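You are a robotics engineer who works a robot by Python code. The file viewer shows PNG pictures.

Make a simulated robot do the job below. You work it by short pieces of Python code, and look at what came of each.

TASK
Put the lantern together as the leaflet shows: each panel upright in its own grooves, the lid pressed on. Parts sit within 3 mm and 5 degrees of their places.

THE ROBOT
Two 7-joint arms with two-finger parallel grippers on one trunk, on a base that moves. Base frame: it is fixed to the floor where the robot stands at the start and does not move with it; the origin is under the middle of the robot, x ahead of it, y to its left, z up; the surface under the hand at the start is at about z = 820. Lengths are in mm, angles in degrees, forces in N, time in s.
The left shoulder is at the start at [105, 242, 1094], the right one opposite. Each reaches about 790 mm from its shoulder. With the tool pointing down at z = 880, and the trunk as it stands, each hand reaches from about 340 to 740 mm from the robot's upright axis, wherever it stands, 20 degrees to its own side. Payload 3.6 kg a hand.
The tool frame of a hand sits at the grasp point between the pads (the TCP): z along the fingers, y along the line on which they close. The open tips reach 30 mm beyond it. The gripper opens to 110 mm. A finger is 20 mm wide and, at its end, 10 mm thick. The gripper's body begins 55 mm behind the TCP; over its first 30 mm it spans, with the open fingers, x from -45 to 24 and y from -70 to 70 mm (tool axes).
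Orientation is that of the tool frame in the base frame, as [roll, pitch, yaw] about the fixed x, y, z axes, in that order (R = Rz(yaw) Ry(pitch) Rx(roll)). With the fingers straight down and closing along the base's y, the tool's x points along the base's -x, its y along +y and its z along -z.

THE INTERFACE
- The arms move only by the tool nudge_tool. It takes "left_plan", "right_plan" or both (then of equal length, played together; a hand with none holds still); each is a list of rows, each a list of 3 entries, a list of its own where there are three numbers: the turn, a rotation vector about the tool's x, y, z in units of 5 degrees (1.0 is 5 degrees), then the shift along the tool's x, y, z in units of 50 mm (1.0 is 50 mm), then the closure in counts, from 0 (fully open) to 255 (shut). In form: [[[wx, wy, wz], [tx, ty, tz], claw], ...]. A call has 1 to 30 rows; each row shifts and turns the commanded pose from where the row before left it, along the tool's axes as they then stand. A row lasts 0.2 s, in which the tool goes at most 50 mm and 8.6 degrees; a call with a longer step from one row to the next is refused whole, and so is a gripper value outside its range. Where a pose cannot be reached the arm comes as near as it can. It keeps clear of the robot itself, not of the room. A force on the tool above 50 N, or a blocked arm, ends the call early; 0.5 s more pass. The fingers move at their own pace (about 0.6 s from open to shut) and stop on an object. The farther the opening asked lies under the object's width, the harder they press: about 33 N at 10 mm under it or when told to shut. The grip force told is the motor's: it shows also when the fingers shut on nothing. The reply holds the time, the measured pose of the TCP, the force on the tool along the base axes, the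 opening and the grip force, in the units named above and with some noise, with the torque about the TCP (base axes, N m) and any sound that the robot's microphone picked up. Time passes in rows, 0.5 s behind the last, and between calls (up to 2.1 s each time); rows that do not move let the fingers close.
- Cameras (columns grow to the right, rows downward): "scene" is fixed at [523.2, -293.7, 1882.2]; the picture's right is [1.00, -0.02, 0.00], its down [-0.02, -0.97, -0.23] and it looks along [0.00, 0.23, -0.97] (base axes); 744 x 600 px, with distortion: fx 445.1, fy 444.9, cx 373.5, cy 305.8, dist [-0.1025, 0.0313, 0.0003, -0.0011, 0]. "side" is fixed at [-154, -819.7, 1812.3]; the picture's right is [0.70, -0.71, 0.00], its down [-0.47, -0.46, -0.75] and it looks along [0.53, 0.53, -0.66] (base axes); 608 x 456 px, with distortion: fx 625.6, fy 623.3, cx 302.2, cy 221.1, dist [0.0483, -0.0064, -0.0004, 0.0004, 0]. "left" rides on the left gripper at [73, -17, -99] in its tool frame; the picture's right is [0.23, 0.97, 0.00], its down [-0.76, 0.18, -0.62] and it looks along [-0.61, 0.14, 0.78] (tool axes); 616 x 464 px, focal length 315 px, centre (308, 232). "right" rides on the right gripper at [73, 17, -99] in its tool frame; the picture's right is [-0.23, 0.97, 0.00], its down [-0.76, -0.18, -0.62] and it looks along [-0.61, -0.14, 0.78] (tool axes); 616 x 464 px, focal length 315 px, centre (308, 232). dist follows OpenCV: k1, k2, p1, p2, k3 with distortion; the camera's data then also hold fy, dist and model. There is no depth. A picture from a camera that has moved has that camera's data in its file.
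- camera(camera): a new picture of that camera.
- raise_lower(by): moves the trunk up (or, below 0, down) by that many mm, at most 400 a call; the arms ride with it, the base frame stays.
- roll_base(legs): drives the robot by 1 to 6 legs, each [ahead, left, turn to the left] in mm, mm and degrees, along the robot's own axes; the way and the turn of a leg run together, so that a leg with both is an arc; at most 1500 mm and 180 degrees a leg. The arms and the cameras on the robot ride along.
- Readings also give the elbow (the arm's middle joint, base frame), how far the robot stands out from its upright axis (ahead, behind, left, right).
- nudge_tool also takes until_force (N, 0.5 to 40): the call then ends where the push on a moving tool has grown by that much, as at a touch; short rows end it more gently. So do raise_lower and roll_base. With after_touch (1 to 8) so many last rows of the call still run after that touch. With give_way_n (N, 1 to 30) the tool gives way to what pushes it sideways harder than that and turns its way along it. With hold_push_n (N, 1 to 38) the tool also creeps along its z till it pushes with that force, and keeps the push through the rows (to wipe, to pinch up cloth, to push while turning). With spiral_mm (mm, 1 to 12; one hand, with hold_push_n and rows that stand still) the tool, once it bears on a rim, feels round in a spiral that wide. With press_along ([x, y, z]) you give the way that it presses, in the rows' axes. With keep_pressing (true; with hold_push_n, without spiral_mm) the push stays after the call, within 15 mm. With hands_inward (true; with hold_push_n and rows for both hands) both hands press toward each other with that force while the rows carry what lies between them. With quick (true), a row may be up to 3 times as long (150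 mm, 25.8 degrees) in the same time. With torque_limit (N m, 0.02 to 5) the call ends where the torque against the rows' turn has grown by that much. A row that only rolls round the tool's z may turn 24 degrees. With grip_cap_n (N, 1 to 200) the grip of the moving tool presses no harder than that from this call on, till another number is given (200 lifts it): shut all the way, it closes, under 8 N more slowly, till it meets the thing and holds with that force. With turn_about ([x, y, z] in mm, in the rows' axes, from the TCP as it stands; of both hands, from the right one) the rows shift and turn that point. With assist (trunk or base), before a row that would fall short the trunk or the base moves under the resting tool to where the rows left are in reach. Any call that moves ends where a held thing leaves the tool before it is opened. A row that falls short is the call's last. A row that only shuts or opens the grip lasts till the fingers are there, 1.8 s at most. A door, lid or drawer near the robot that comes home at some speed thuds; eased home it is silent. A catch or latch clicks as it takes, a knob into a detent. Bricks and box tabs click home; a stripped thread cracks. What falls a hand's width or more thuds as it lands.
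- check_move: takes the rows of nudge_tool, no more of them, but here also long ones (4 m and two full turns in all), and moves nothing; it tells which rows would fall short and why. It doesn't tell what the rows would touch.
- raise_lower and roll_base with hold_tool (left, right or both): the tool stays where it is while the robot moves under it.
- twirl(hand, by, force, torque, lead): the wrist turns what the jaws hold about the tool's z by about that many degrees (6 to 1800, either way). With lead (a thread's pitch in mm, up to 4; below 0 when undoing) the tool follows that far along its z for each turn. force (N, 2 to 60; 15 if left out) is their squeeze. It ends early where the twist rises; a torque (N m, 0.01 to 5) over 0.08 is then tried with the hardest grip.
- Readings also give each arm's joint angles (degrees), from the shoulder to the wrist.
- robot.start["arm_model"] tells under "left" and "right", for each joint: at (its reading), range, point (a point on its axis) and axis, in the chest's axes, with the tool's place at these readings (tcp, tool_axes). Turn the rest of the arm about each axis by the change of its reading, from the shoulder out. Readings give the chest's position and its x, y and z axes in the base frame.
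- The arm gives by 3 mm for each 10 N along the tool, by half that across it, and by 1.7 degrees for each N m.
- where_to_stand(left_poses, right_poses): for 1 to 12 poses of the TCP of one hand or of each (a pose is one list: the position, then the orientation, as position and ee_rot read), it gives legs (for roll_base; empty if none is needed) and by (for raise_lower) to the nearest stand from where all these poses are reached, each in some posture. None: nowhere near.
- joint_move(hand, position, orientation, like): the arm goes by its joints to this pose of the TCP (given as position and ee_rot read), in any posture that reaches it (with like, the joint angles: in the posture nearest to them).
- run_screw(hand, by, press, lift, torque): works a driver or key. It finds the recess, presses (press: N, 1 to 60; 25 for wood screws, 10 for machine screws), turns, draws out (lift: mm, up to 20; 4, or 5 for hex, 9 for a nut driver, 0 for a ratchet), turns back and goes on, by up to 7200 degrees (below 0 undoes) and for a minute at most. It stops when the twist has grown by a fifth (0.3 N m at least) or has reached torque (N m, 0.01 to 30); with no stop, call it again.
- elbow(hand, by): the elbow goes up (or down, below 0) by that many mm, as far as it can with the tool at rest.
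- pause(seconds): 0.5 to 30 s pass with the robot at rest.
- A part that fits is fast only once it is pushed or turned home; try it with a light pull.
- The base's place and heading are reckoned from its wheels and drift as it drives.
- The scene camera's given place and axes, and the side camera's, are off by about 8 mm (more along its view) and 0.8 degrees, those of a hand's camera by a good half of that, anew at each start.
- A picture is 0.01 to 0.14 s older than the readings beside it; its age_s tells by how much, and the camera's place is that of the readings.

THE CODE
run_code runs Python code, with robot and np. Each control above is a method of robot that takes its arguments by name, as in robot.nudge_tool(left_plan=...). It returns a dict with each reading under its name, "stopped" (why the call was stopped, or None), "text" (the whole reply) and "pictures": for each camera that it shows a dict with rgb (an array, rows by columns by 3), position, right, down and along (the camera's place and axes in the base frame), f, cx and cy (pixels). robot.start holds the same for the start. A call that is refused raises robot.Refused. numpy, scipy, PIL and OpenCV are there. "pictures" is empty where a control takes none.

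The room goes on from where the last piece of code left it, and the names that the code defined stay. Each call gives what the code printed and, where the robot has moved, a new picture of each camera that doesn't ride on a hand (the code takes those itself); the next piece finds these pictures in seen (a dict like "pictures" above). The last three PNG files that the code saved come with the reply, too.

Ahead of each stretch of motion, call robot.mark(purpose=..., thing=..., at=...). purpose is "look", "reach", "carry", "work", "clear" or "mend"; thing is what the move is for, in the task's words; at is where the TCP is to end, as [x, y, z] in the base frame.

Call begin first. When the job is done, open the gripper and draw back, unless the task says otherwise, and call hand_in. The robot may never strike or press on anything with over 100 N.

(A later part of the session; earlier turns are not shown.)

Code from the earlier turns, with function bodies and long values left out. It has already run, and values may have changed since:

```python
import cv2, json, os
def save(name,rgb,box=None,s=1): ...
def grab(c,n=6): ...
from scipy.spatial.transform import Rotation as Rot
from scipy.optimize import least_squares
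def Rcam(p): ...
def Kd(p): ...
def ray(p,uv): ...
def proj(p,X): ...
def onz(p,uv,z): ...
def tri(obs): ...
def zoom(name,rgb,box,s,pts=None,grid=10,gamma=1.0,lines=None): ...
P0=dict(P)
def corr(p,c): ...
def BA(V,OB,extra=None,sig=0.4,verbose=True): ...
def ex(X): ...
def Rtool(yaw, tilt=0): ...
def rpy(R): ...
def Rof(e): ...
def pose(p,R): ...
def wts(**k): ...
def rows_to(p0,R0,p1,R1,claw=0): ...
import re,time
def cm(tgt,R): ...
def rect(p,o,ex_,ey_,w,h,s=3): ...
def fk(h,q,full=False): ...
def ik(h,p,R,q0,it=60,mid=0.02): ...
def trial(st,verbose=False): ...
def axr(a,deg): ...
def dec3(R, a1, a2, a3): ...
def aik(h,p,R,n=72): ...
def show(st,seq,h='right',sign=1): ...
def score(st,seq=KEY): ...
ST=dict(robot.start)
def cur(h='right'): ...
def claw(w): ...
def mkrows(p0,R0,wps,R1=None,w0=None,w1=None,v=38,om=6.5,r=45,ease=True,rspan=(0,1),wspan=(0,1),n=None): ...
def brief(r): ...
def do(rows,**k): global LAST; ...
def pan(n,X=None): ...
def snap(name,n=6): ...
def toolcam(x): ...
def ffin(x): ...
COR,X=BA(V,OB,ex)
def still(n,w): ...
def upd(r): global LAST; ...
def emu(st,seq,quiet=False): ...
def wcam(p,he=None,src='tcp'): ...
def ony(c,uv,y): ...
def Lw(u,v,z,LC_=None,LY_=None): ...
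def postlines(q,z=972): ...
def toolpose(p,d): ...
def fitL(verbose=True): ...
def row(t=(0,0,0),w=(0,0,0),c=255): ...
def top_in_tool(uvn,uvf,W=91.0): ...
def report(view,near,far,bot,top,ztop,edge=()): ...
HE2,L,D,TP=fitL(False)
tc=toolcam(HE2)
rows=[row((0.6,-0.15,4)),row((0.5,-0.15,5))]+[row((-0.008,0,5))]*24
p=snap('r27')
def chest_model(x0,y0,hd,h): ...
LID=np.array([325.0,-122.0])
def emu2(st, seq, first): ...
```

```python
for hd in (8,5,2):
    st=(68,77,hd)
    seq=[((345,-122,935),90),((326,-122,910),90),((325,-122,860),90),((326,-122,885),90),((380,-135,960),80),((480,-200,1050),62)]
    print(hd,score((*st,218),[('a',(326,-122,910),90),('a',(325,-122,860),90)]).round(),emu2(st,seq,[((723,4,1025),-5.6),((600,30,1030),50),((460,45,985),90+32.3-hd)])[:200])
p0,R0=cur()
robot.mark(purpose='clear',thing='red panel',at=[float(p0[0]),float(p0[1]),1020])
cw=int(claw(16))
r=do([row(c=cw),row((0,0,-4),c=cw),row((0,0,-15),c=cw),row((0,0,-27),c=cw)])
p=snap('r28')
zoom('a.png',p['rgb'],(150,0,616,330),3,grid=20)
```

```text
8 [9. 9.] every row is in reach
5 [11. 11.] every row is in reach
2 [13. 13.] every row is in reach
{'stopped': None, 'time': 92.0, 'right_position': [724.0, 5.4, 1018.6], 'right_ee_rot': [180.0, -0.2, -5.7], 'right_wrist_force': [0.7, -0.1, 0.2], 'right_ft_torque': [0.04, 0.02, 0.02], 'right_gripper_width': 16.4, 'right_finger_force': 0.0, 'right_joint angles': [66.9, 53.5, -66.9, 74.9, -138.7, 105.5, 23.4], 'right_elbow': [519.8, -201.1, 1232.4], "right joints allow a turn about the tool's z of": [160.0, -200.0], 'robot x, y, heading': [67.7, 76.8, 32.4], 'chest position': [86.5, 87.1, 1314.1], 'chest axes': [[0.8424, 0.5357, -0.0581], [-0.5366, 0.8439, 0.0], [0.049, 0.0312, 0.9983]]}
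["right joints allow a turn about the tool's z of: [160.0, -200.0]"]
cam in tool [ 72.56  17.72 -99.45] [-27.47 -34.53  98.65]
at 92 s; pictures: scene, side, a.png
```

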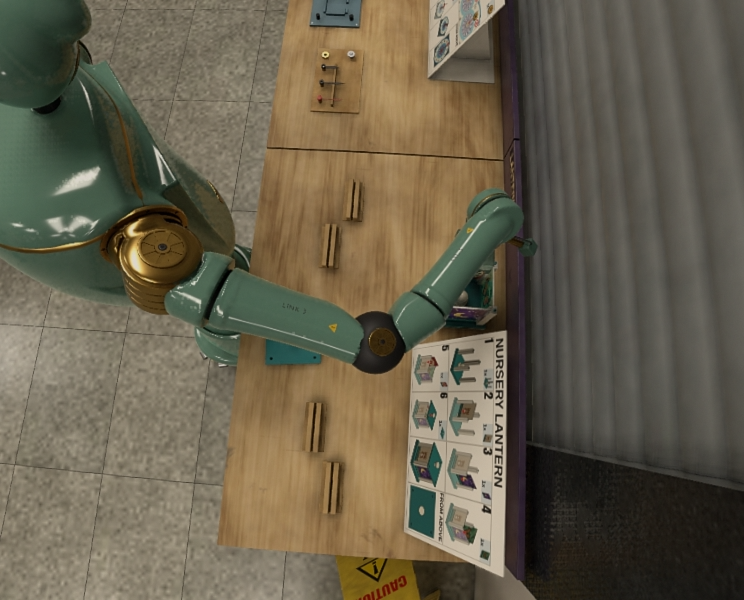

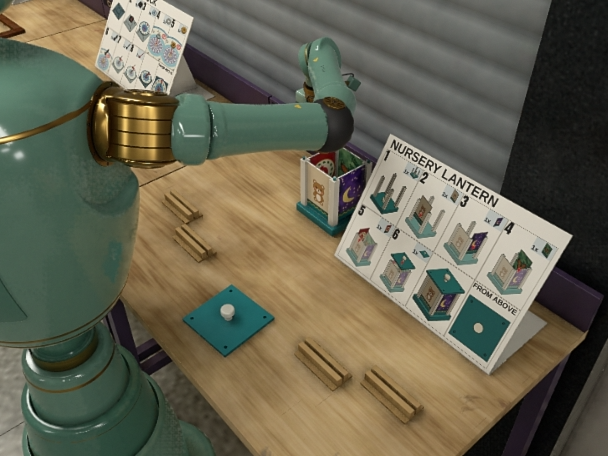

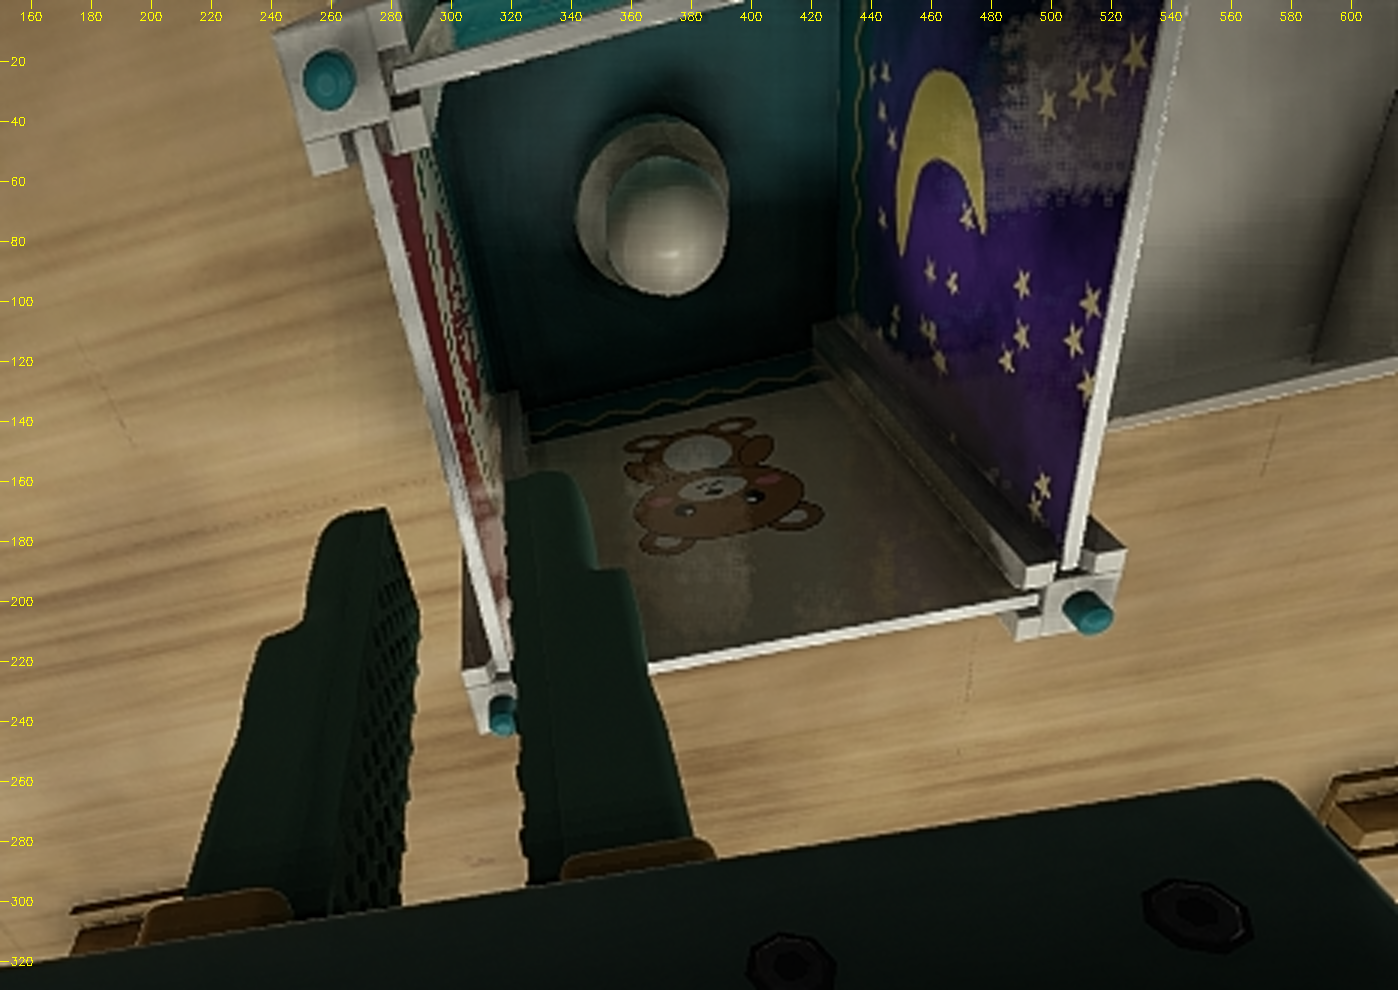

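```python
p0,R0=cur()
robot.mark(purpose='reach',thing='lid',at=[325,-122,860])
rows=mkrows(p0,R0,[p0+[-60,10,14],[560,30,1022],[455,40,985]],Rtool(117),16,52,r=40,om=7.5)
ck=robot.check_move(right_plan=rows)['text']; print(len(rows),ck)
if 'every row' in ck:
    r=do(rows)
    r=upd(robot.roll_base(legs=[[0,0,-27]])); print(r['stopped'])
    p=snap('r29'); HE=HE2.copy(); q=wcam(p)
    zoom('a.png',p['rgb'],(0,0,616,464),2,grid=20,pts=proj(q,[[377.5,-173.5,827.5],[377,-69,827.5],[273,-173.5,827.5],[273,-69,827.5],[325,-121.5,854.5]]))
    S=grab('side',6); zoom('b.png',S['rgb'],(285,125,385,245),10,grid=5)
```

```text
19 every row is in reach
{'stopped': None, 'time': 96.3, 'right_position': [453.8, 39.0, 986.5], 'right_ee_rot': [179.8, 0.0, 116.8], 'right_wrist_force': [-0.2, -0.5, 0.0], 'right_ft_torque': [0.01, 0.03, 0.03], 'right_gripper_width': 52.4, 'right_finger_force': 0.0, 'right_joint angles': [65.0, 60.9, -89.1, 132.2, -146.5, 98.4, -41.3], 'right_elbow': [503.7, -239.2, 1230.7], "right joints allow a turn about the tool's z of": [230.0, -160.0], 'robot x, y, heading': [67.8, 76.8, 32.3], 'chest position': [86.5, 87.0, 1314.1], 'chest axes': [[0.8424, 0.5356, -0.0581], [-0.5365, 0.8439, 0.0], [0.049, 0.0311, 0.9983]]}
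["right joints allow a turn about the tool's z of: [230.0, -160.0]"]
{'stopped': None, 'time': 97.9, 'right_position': [397.5, -131.5, 985.4], 'right_ee_rot': [179.9, 0.0, 89.9], 'right_wrist_force': [-0.2, -0.6, -0.3], 'right_ft_torque': [0.04, -0.01, -0.01], 'right_gripper_width': 52.4, 'right_finger_force': 0.1, 'right_joint angles': [65.0, 61.0, -89.0, 132.2, -146.5, 98.3, -41.3], 'right_elbow': [315.1, -402.4, 1229.2], 'robot x, y, heading': [66.8, 77.9, 5.5], 'chest position': [90.0, 76.8, 1314.0], 'chest axes': [[0.9935, 0.0979, -0.0581], [-0.098, 0.9952, 0.0007], [0.0579, 0.005, 0.9983]]}
None
cam in tool [ 74.33  15.54 -98.07] [-27.34 -34.44  98.82]
at 98 s; pictures: scene, side, a.png, b.png
```

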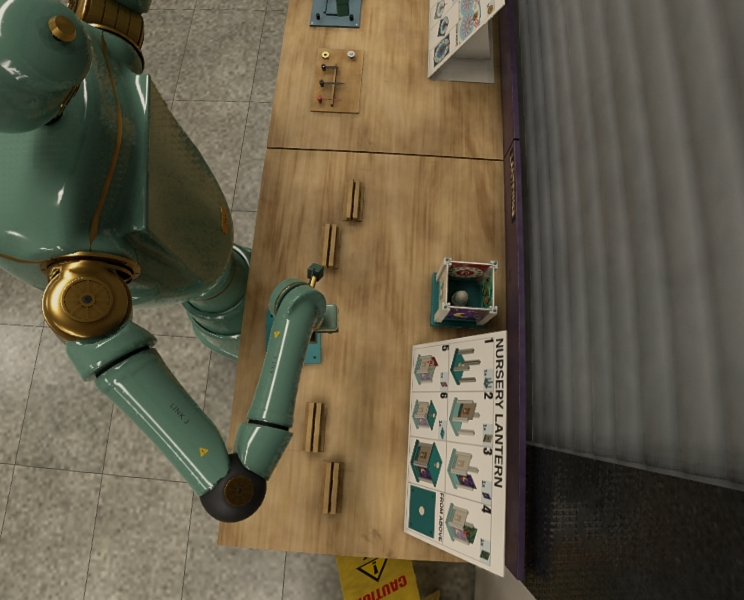

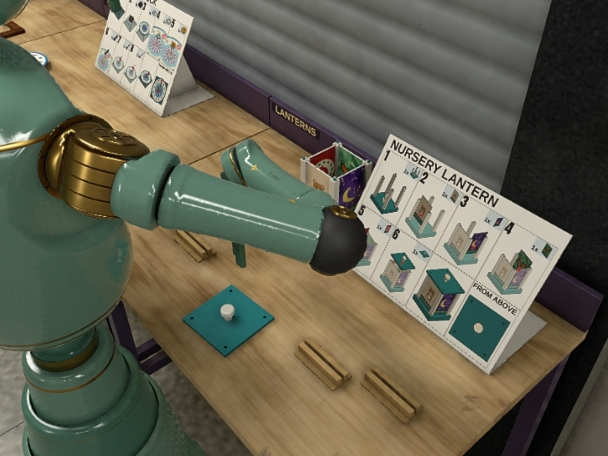

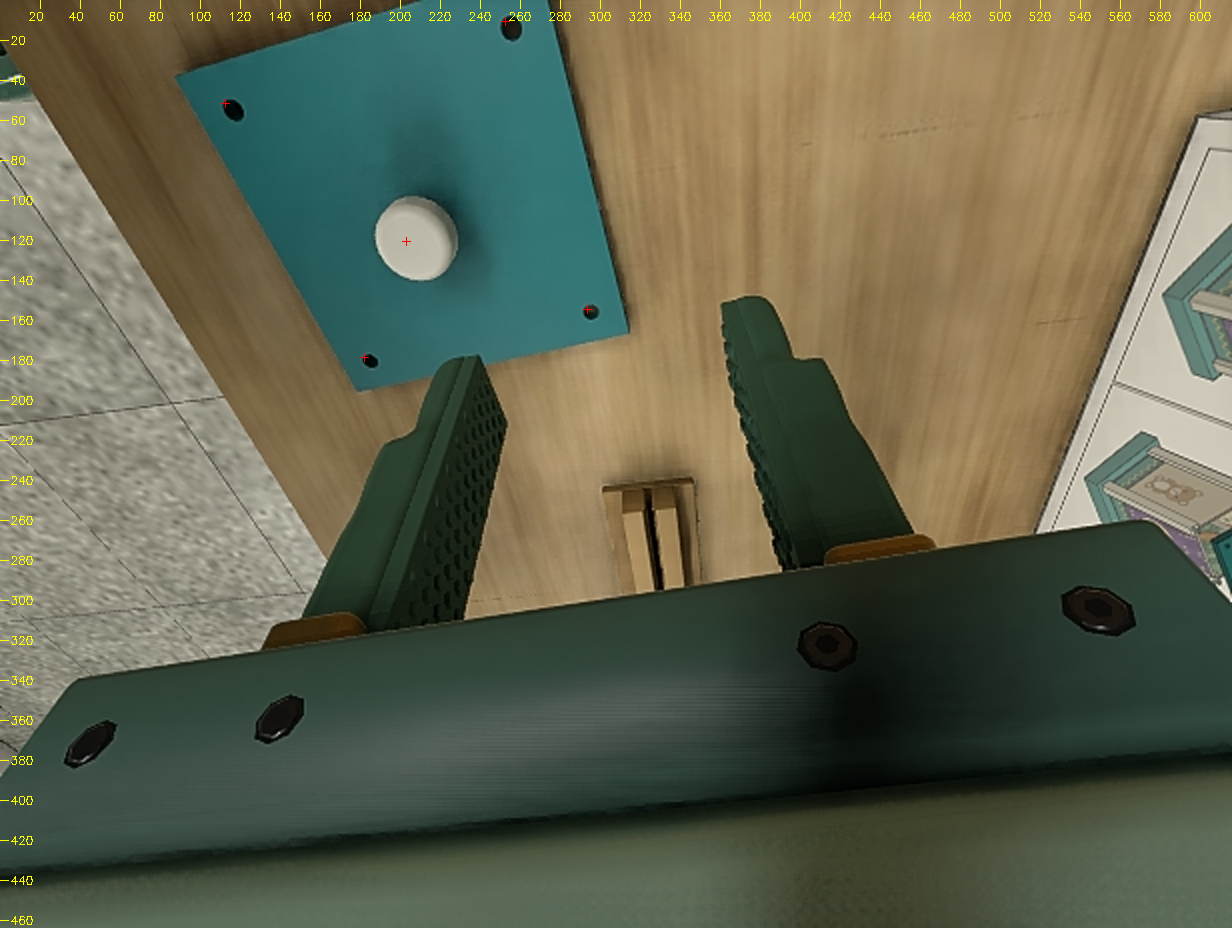

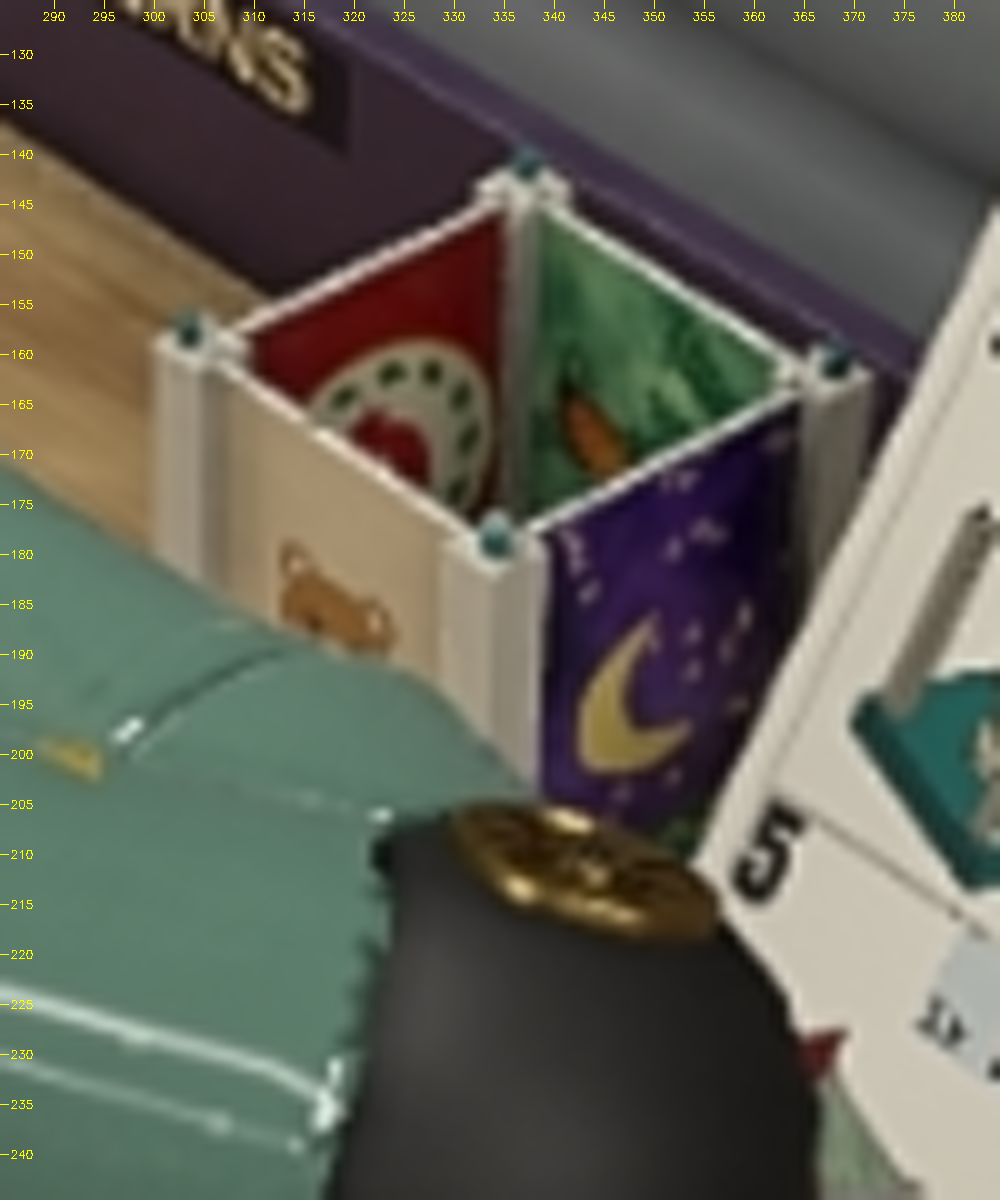

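```python
def hole(p,uv,rad=9,thr=.5,show=False):
    s=6; x0,y0=int(uv[0]-rad),max(0,int(uv[1]-rad)); a=np.asarray(p['rgb'],np.float32)[y0:int(uv[1]+rad+1),x0:x0+2*rad+1]
    a=cv2.resize(a,None,fx=s,fy=s,interpolation=cv2.INTER_CUBIC); T=(a[...,1]+a[...,2])/2-a[...,0]
    bg=np.median(np.r_[T[0],T[-1],T[:,0],T[:,-1]]); G_=a[...,1]; gb=np.median(np.r_[G_[0],G_[-1],G_[:,0],G_[:,-1]])
    msk=((G_<gb*.6)|(T<bg*.25)).astype(np.uint8)
    cs,_=cv2.findContours(msk,cv2.RETR_EXTERNAL,cv2.CHAIN_APPROX_NONE); c=cv2.convexHull(max(cs,key=cv2.contourArea)); M=cv2.moments(c)
    return np.array([(M['m10']/M['m00']+.5)/s-.5+x0,(M['m01']/M['m00']+.5)/s-.5+y0]),2*np.sqrt(M['m00']/np.pi)/s
def lidfit(p,holes,zs=None):
    # holes: {(sx,sy):uv}; pose of the lid's top in the tool frame
    ks=list(holes)
    def f(x):
        R=Rot.from_rotvec(x[3:],degrees=True).as_matrix(); W=np.array([x[:3]+R@[52.1*a,52.1*b,0] for a,b in ks])
        return np.r_[(proj(tc,W)-np.array([holes[k] for k in ks])).ravel()/.3,(x[3:5]-(0 if zs is None else zs))/.4]
    s=least_squares(f,[0,0,100,0,0,0]); return s.x,np.sqrt(np.mean(s.fun**2))
H={k:hole(p,uv) for k,uv in {(1,-1):(116.5,54.5),(1,1):(255.5,13.5),(-1,1):(295.5,155.5),(-1,-1):(185,180)}.items()}; print(H)
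x,e=lidfit(p,{k:v[0] for k,v in H.items()}); print(x.round(2),e)
p0,R0=cur(); c=p0+R0@x[:3]; ex_=R0@Rot.from_rotvec(x[3:],degrees=True).as_matrix()[:,0]; yw=np.degrees(np.arctan2(ex_[1],ex_[0])); print(c,yw)
tgt=c+[0,0,27+30+14]
rows=mkrows(p0,R0,[tgt+[6,0,25],tgt],Rtool(yw),52,48,v=24,r=25)
ck=robot.check_move(right_plan=rows)['text']; print(len(rows),ck)
if 'every row' in ck and abs(c[2]-827)<5:
    r=do(rows); p=snap('r30'); print(tgt)
    zoom('a.png',p['rgb'],(100,0,520,310),3,grid=20)
```

```text
{(1, -1): (array([116.26353228,  54.69114114]), np.float64(10.231743975947385)), (1, 1): (array([255.19478828,  13.69779871]), np.float64(11.339290548164186)), (-1, 1): (array([295.04393025, 155.64330427]), np.float64(7.2617723601827855)), (-1, -1): (array([184.73689966, 180.11222559]), np.float64(6.835262814168463))}
[ 7.8800e+00 -7.1310e+01  1.5798e+02  3.0000e-02 -4.0000e-02 -3.3000e-01] 0.10523811181788478
[ 326.48371122 -123.49697152  827.30015457] 90.23310687725895
7 every row is in reach
{'stopped': None, 'time': 99.9, 'right_position': [325.2, -122.0, 899.9], 'right_ee_rot': [-179.8, 0.2, 90.3], 'right_wrist_force': [0.1, -0.9, 0.2], 'right_ft_torque': [0.03, 0.03, 0.02], 'right_gripper_width': 47.2, 'right_finger_force': 0.1, 'right_joint angles': [50.5, 57.6, -97.2, 132.3, -164.2, 90.7, -29.1], 'right_elbow': [294.4, -394.3, 1178.9], "right joints allow a turn about the tool's z of": [200.0, -180.0], 'robot x, y, heading': [66.8, 77.9, 5.5], 'chest position': [90.7, 77.5, 1313.7], 'chest axes': [[0.9935, 0.0979, -0.058], [-0.098, 0.9952, 0.0], [0.0577, 0.0057, 0.9983]]}
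["right joints allow a turn about the tool's z of: [200.0, -180.0]"]
cam in tool [ 73.97  16.75 -98.17] [-27.58 -34.39  98.74]
[ 326.48371122 -123.49697152  898.30015457]
at 100 s; pictures: scene, side, a.png
```

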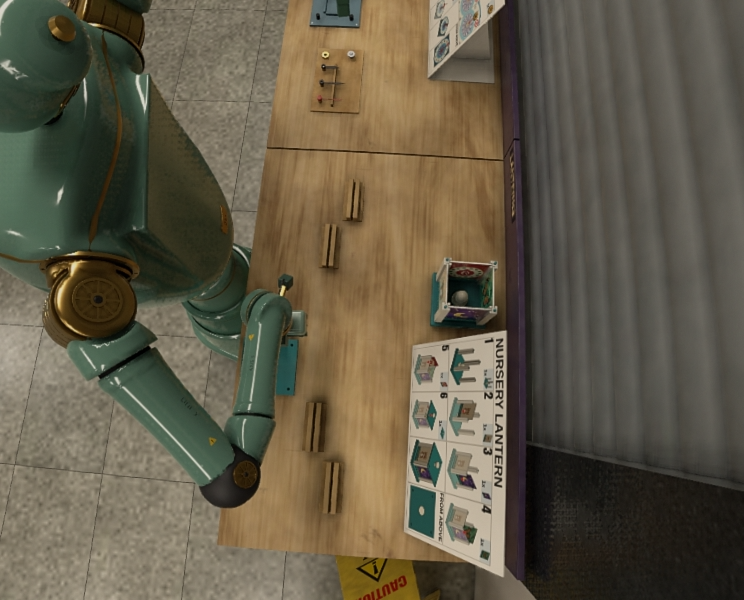

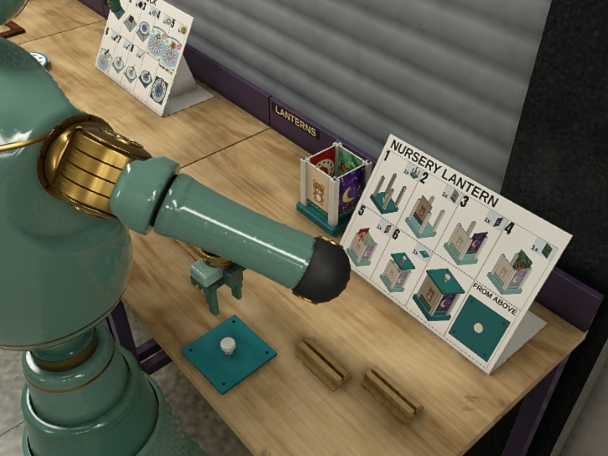

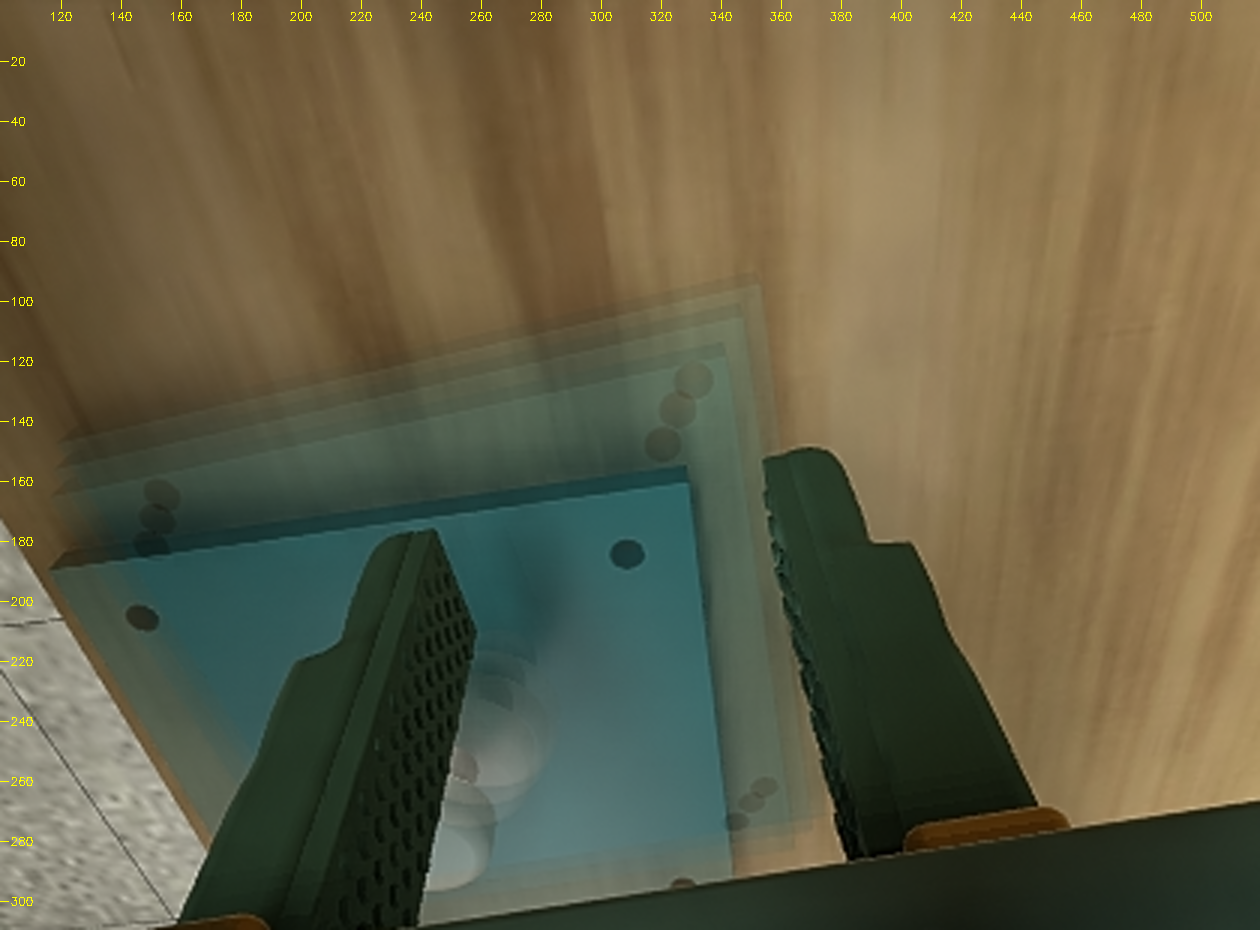

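```python
print(LAST['text'])
ims=[np.asarray(robot.camera(camera='right')['pictures']['right']['rgb'],np.float32) for i in range(4)]
print([np.abs(ims[i]-ims[0]).mean().round(2) for i in range(1,4)])
p=snap('r31')
zoom('a.png',p['rgb'],(60,100,460,340),4,grid=20)
S=grab('side',6); zoom('b.png',S['rgb'],(140,240,370,420),6,grid=10)
Sc=grab('scene',6); zoom('c.png',Sc['rgb'],(200,260,350,470),5,grid=10)
```

```text
time: 99.9
left_position: [476.4, 420.3, 1308.6]
left_ee_rot: [180.0, 0.1, -174.3]
left_wrist_force: [0.1, 0.8, 0.0]
left_ft_torque: [-0.04, -0.01, -0.01]
left_gripper_width: 109.9
left_finger_force: 0.0
left_joint angles: [132.1, 52.7, -108.9, 96.9, 157.3, -124.0, 85.7]
left_elbow: [233.1, 566.8, 1439.7]
right_position: [325.2, -122.0, 899.9]
right_ee_rot: [-179.8, 0.2, 90.3]
right_wrist_force: [0.1, -0.9, 0.2]
right_ft_torque: [0.03, 0.03, 0.02]
right_gripper_width: 47.2
right_finger_force: 0.1
right_joint angles: [50.5, 57.6, -97.2, 132.3, -164.2, 90.7, -29.1]
right_elbow: [294.4, -394.3, 1178.9]
right joints allow a turn about the tool's z of: [200.0, -180.0]
trunk travel left (down, up): [-427.0, 336.0]
robot x, y, heading: [66.8, 77.9, 5.5]
stands out: [489.0, 321.0, 546.0, 554.0]
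chest position: [90.7, 77.5, 1313.7]
chest axes: [[0.9935, 0.0979, -0.058], [-0.098, 0.9952, 0.0], [0.0577, 0.0057, 0.9983]]
[np.float32(6.82), np.float32(4.12), np.float32(4.66)]
cam in tool [ 73.97  16.75 -98.22] [-27.58 -34.39  98.74]
at 100 s; pictures: a.png, b.png, c.png
```

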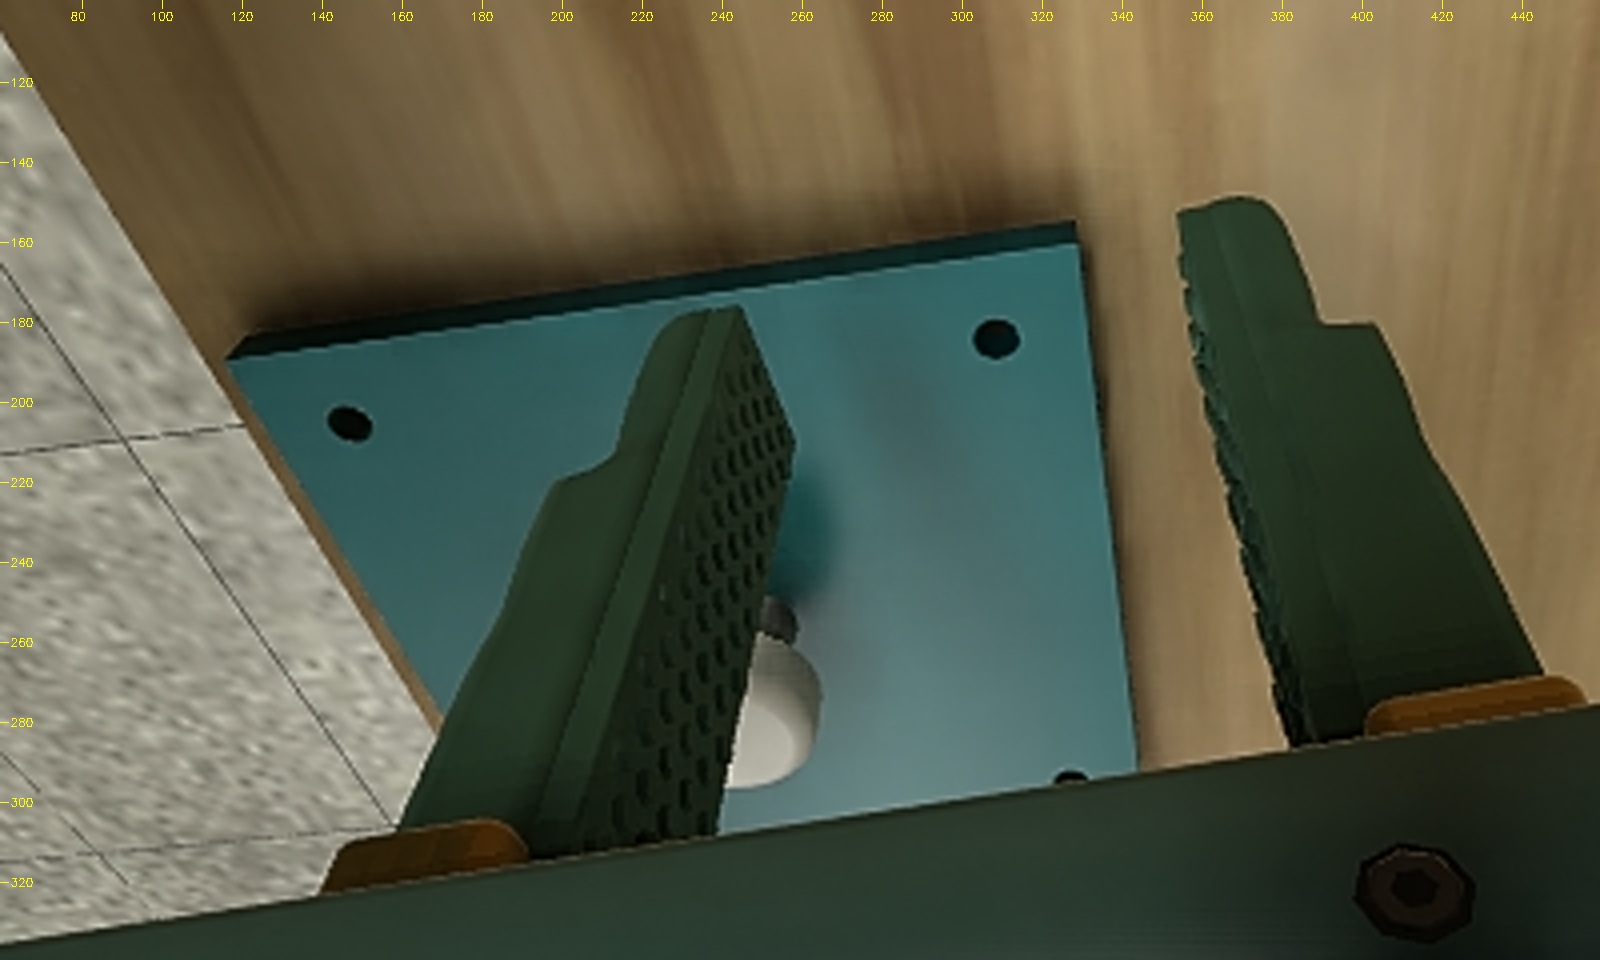

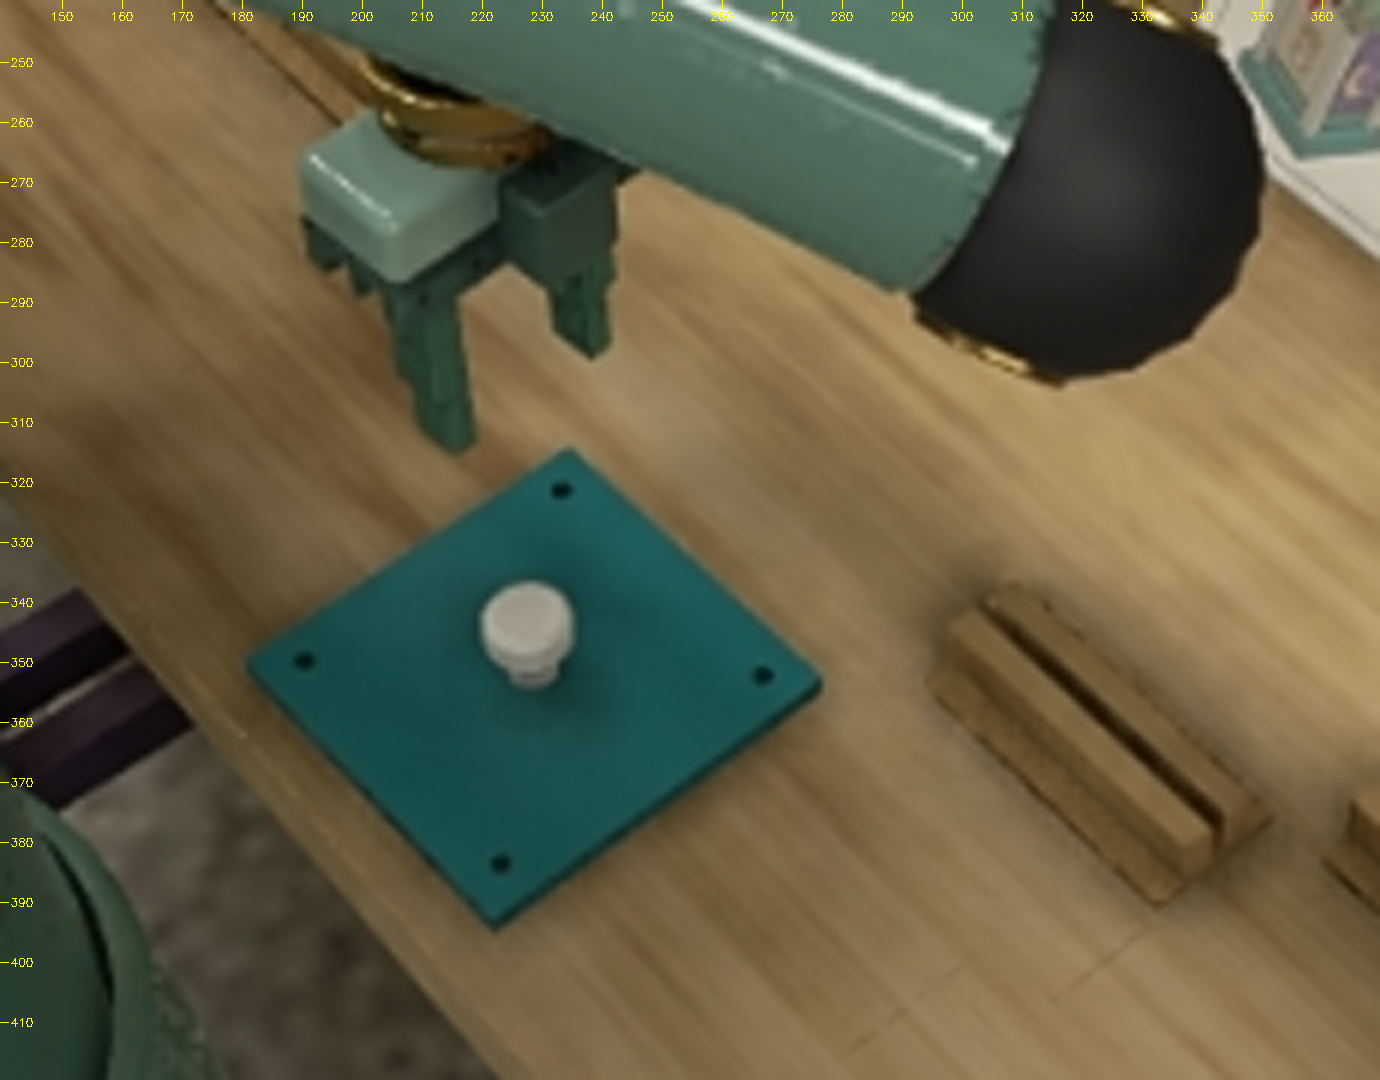

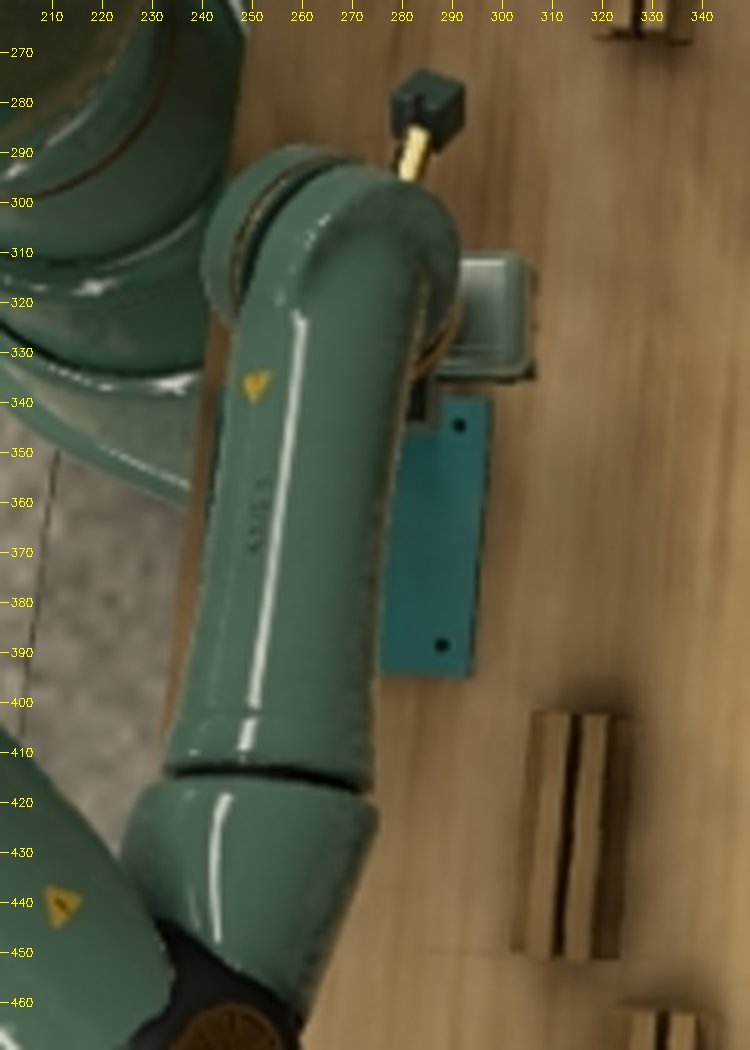

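```python
H={k:hole(p,uv) for k,uv in {(1,-1):(147,205),(1,1):(308.5,184)}.items()}; print(H)
p0,R0=cur(); q=wcam(p,HE2)
A,B=onz(q,H[(1,-1)][0],828.2),onz(q,H[(1,1)][0],828.2); print(A,B,np.linalg.norm(A-B))
ey=(B-A)/np.linalg.norm(B-A); exx=np.array([-ey[1],ey[0],0]); c=(A+B)/2-52.1*exx; yw=np.degrees(np.arctan2(exx[1],exx[0])); print(c,yw)
sd=corr(P0['side'],COR['side']); W=np.array([onz(sd,uv,826.9) for uv in[(233.4,321.3),(266.8,352.3),(223.2,383.4),(190.4,349.8)]]); print(W.round(1),W.mean(0))
for st_,seq in [('here',[(c+[0,0,71],yw),(c+[0,0,33],yw),(c+[0,0,60],yw),((380,-190,960),80),((480,-200,1050),62)])]:
    pp,RR=p0,R0; rows=[]
    for t,y in seq: rows+=rows_to(pp,RR,np.array(t,float),Rtool(y),140); pp,RR=np.array(t,float),Rtool(y)
    print(robot.check_move(right_plan=rows)['text'])
for st in [(67,78,5.5),(67,78,0),(67,78,-8),(30,78,5.5),(0,78,5.5),(20,78,0)]:
    print(st,score((*st,218),[('a',c+[0,0,71],yw),('a',c+[0,0,33],yw)]).round(),emu2(st,[(c+[0,0,71],yw),(c+[0,0,33],yw),(c+[0,0,60],yw),((380,-190,960),80),((480,-200,1050),62)],[])[:170])
```

```text
{(1, -1): (array([147.02878135, 205.5477013 ]), np.float64(9.643626828811046)), (1, 1): (array([308.59199331, 184.3099968 ]), np.float64(10.50632166723979))}
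[ 217.60921843 -139.94048604  828.2       ] [ 322.17860373 -147.32586248  828.2       ] 104.82986277206928
[ 266.22341011 -195.60371806  828.2       ] 85.96010416599576
[[ 326.9 -135.9  826.9]
 [ 321.8 -240.3  826.9]
 [ 218.4 -234.3  826.9]
 [ 223.  -130.4  826.9]] [ 272.53243397 -185.25741275  826.9       ]
right hand would fall short: row 1, 2, 3 (row 1: joint 3, 5 at its end (1 is at the shoulder); short by 35.0 mm and 2.0 degrees; another posture of the arm reaches the last pose; with assist the robot looks for a place from which the rows are in reach)
(67, 78, 5.5) [-1 -1] row 1, 2, 3 (row 1: joint 3, 5 at its end (1 is at the shoulder); short by 35.0 mm and 2.0 degrees; another posture of the arm reaches the last pose; )
(67, 78, 0) [5. 4.] row 2, 3 (row 2: joint 5 at its end (1 is at the shoulder); short by 33.0 mm and 0.0 degrees; another posture of the arm reaches the last pose; )
(67, 78, -8) [11. 11.] every row is in reach
(30, 78, 5.5) [8. 9.] every row is in reach
(0, 78, 5.5) [13. 15.] every row is in reach
(20, 78, 0) [13. 15.] every row is in reach
at 100 s; pictures: scene, side
```

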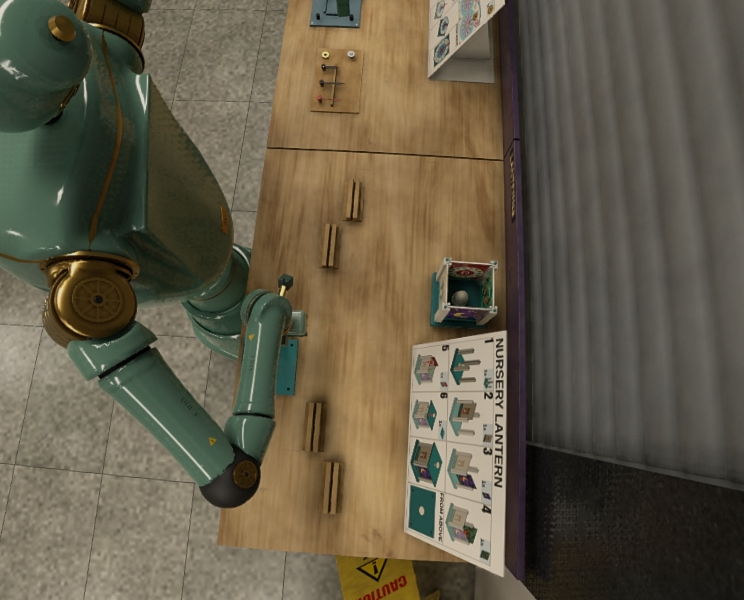

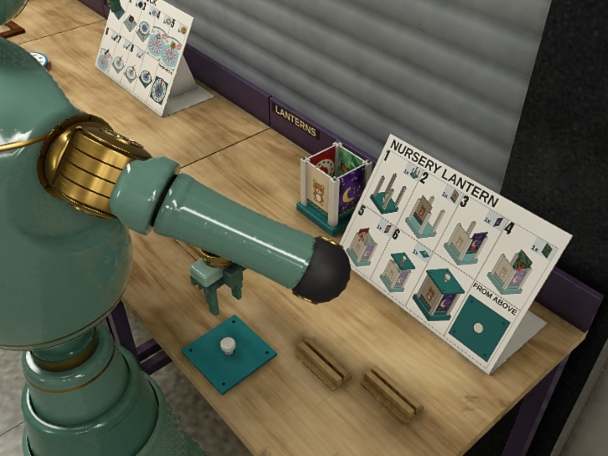

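```python
sc=corr(P0['scene'],COR['scene'])
for k in range(2):
    pr_=grab('right',4); S=grab('side',4); Sc=grab('scene',4); print(pr_['age_s'],S['age_s'],Sc['age_s'])
    print([hole(pr_,uv)[0].round(1) for uv in[(147,205),(308.5,184)]],[hole(S,uv,4)[0].round(1) for uv in[(233.4,321.3),(266.8,352.3),(223.2,383.4),(190.4,349.8)]],[hole(Sc,uv,4)[0].round(1) for uv in[(291.5,344.7),(288,388.6)]])
print([onz(sc,uv,826.9).round(1) for uv in[(291.5,344.7),(288,388.6)]])
print(tri([(sc,(291.5,344.7)),(sd,(233.4,321.3))]),tri([(sc,(288,388.6)),(sd,(266.8,352.3))]))
print(onz(q,hole(p,(328,294),5)[0],828.2))
zoom('b.png',S['rgb'],(140,280,320,420),7,grid=10)
```

```text
0.075 0.104 0.089
[array([147. , 205.5]), array([308.6, 184.3])] [array([233.1, 321.3]), array([266.7, 352.1]), array([223. , 383.5]), array([190.3, 349.7])] [array([287.1, 341.9]), array([287.9, 388.6])]
0.075 0.104 0.089
[array([147. , 205.6]), array([308.6, 184.3])] [array([233.1, 321.3]), array([266.7, 352.1]), array([223. , 383.5]), array([190.3, 349.7])] [array([287.1, 341.9]), array([287.9, 388.6])]
[array([ 324.1, -141.4,  826.9]), array([ 317.5, -245.3,  826.9])]
(array([ 324.50836643, -141.30887292,  833.06190414]), [1.221566085827101, 1.2215660858272772]) (array([ 318.56988803, -245.20633548,  834.3218921 ]), [0.6212052552761625, 0.6212052552761991])
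[ 314.73518163 -253.92676551  828.2       ]
at 100 s; pictures: b.png
```

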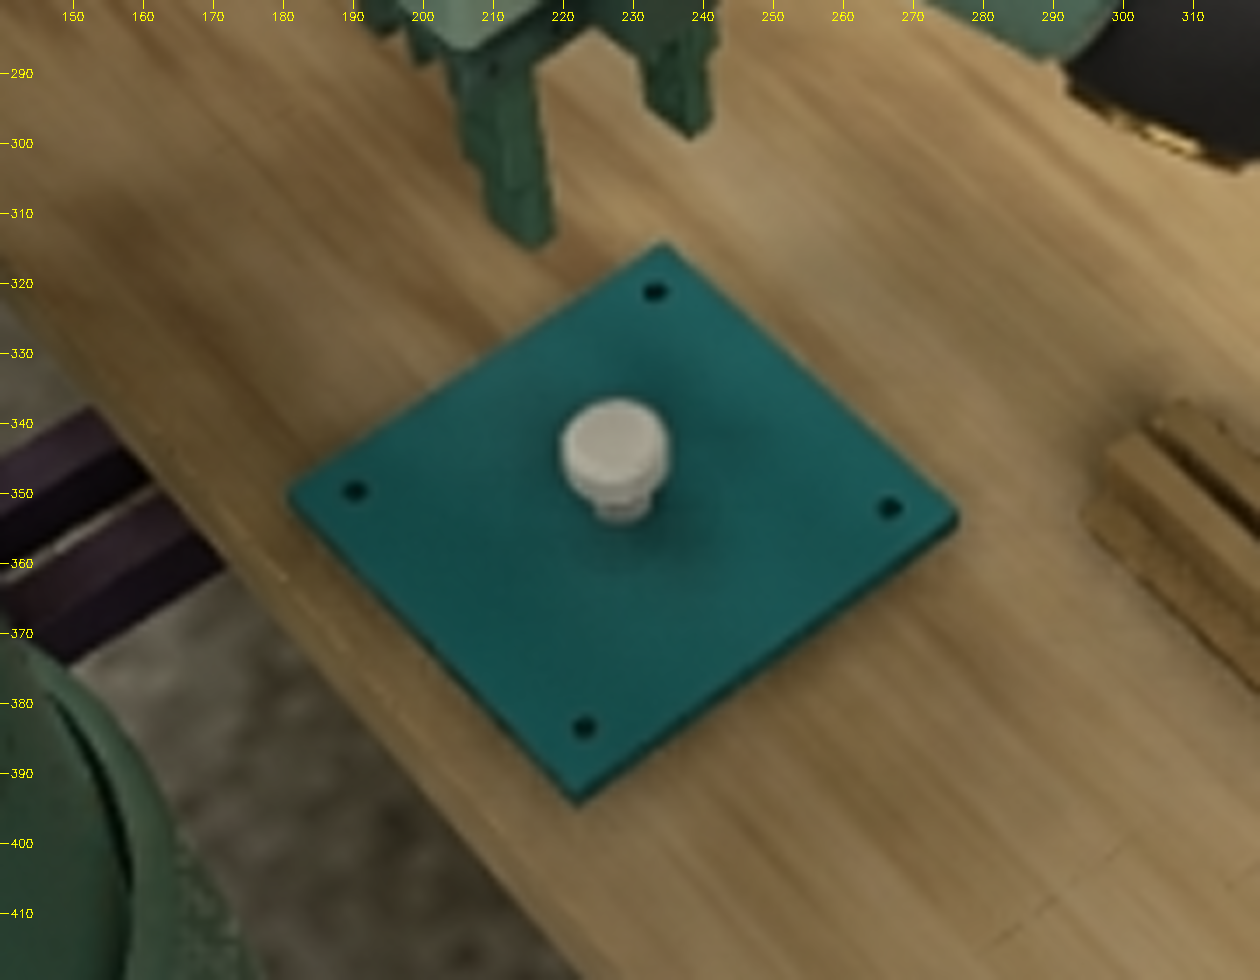

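```python
r=upd(robot.pause(seconds=0.5)); print([l for l in r['text'].split('\n') if 'sound' in l])
p=snap('r32'); S=grab('side',6)
zoom('a.png',p['rgb'],(60,100,460,340),4,grid=20)
zoom('b.png',S['rgb'],(140,280,320,430),7,grid=10)
```

```text
{'stopped': None, 'time': 100.6, 'right_position': [325.4, -122.0, 900.0], 'right_ee_rot': [-179.8, 0.2, 90.3], 'right_wrist_force': [0.6, -0.8, 0.0], 'right_mean force': [0.07, -0.07, -0.39], 'right_ft_torque': [-0.03, -0.01, 0.03], 'right_gripper_width': 47.2, 'right_finger_force': 0.0, 'right_joint angles': [50.5, 57.6, -97.2, 132.3, -164.2, 90.7, -29.1], 'right_elbow': [294.4, -394.3, 1178.9], 'robot x, y, heading': [66.8, 77.8, 5.5], 'chest position': [90.7, 77.6, 1313.7], 'chest axes': [[0.9935, 0.0979, -0.058], [-0.098, 0.9952, 0.0], [0.0577, 0.0057, 0.9983]]}
[]
cam in tool [ 73.87  16.65 -98.12] [-27.58 -34.39  98.75]
at 101 s; pictures: scene, side, a.png, b.png
```

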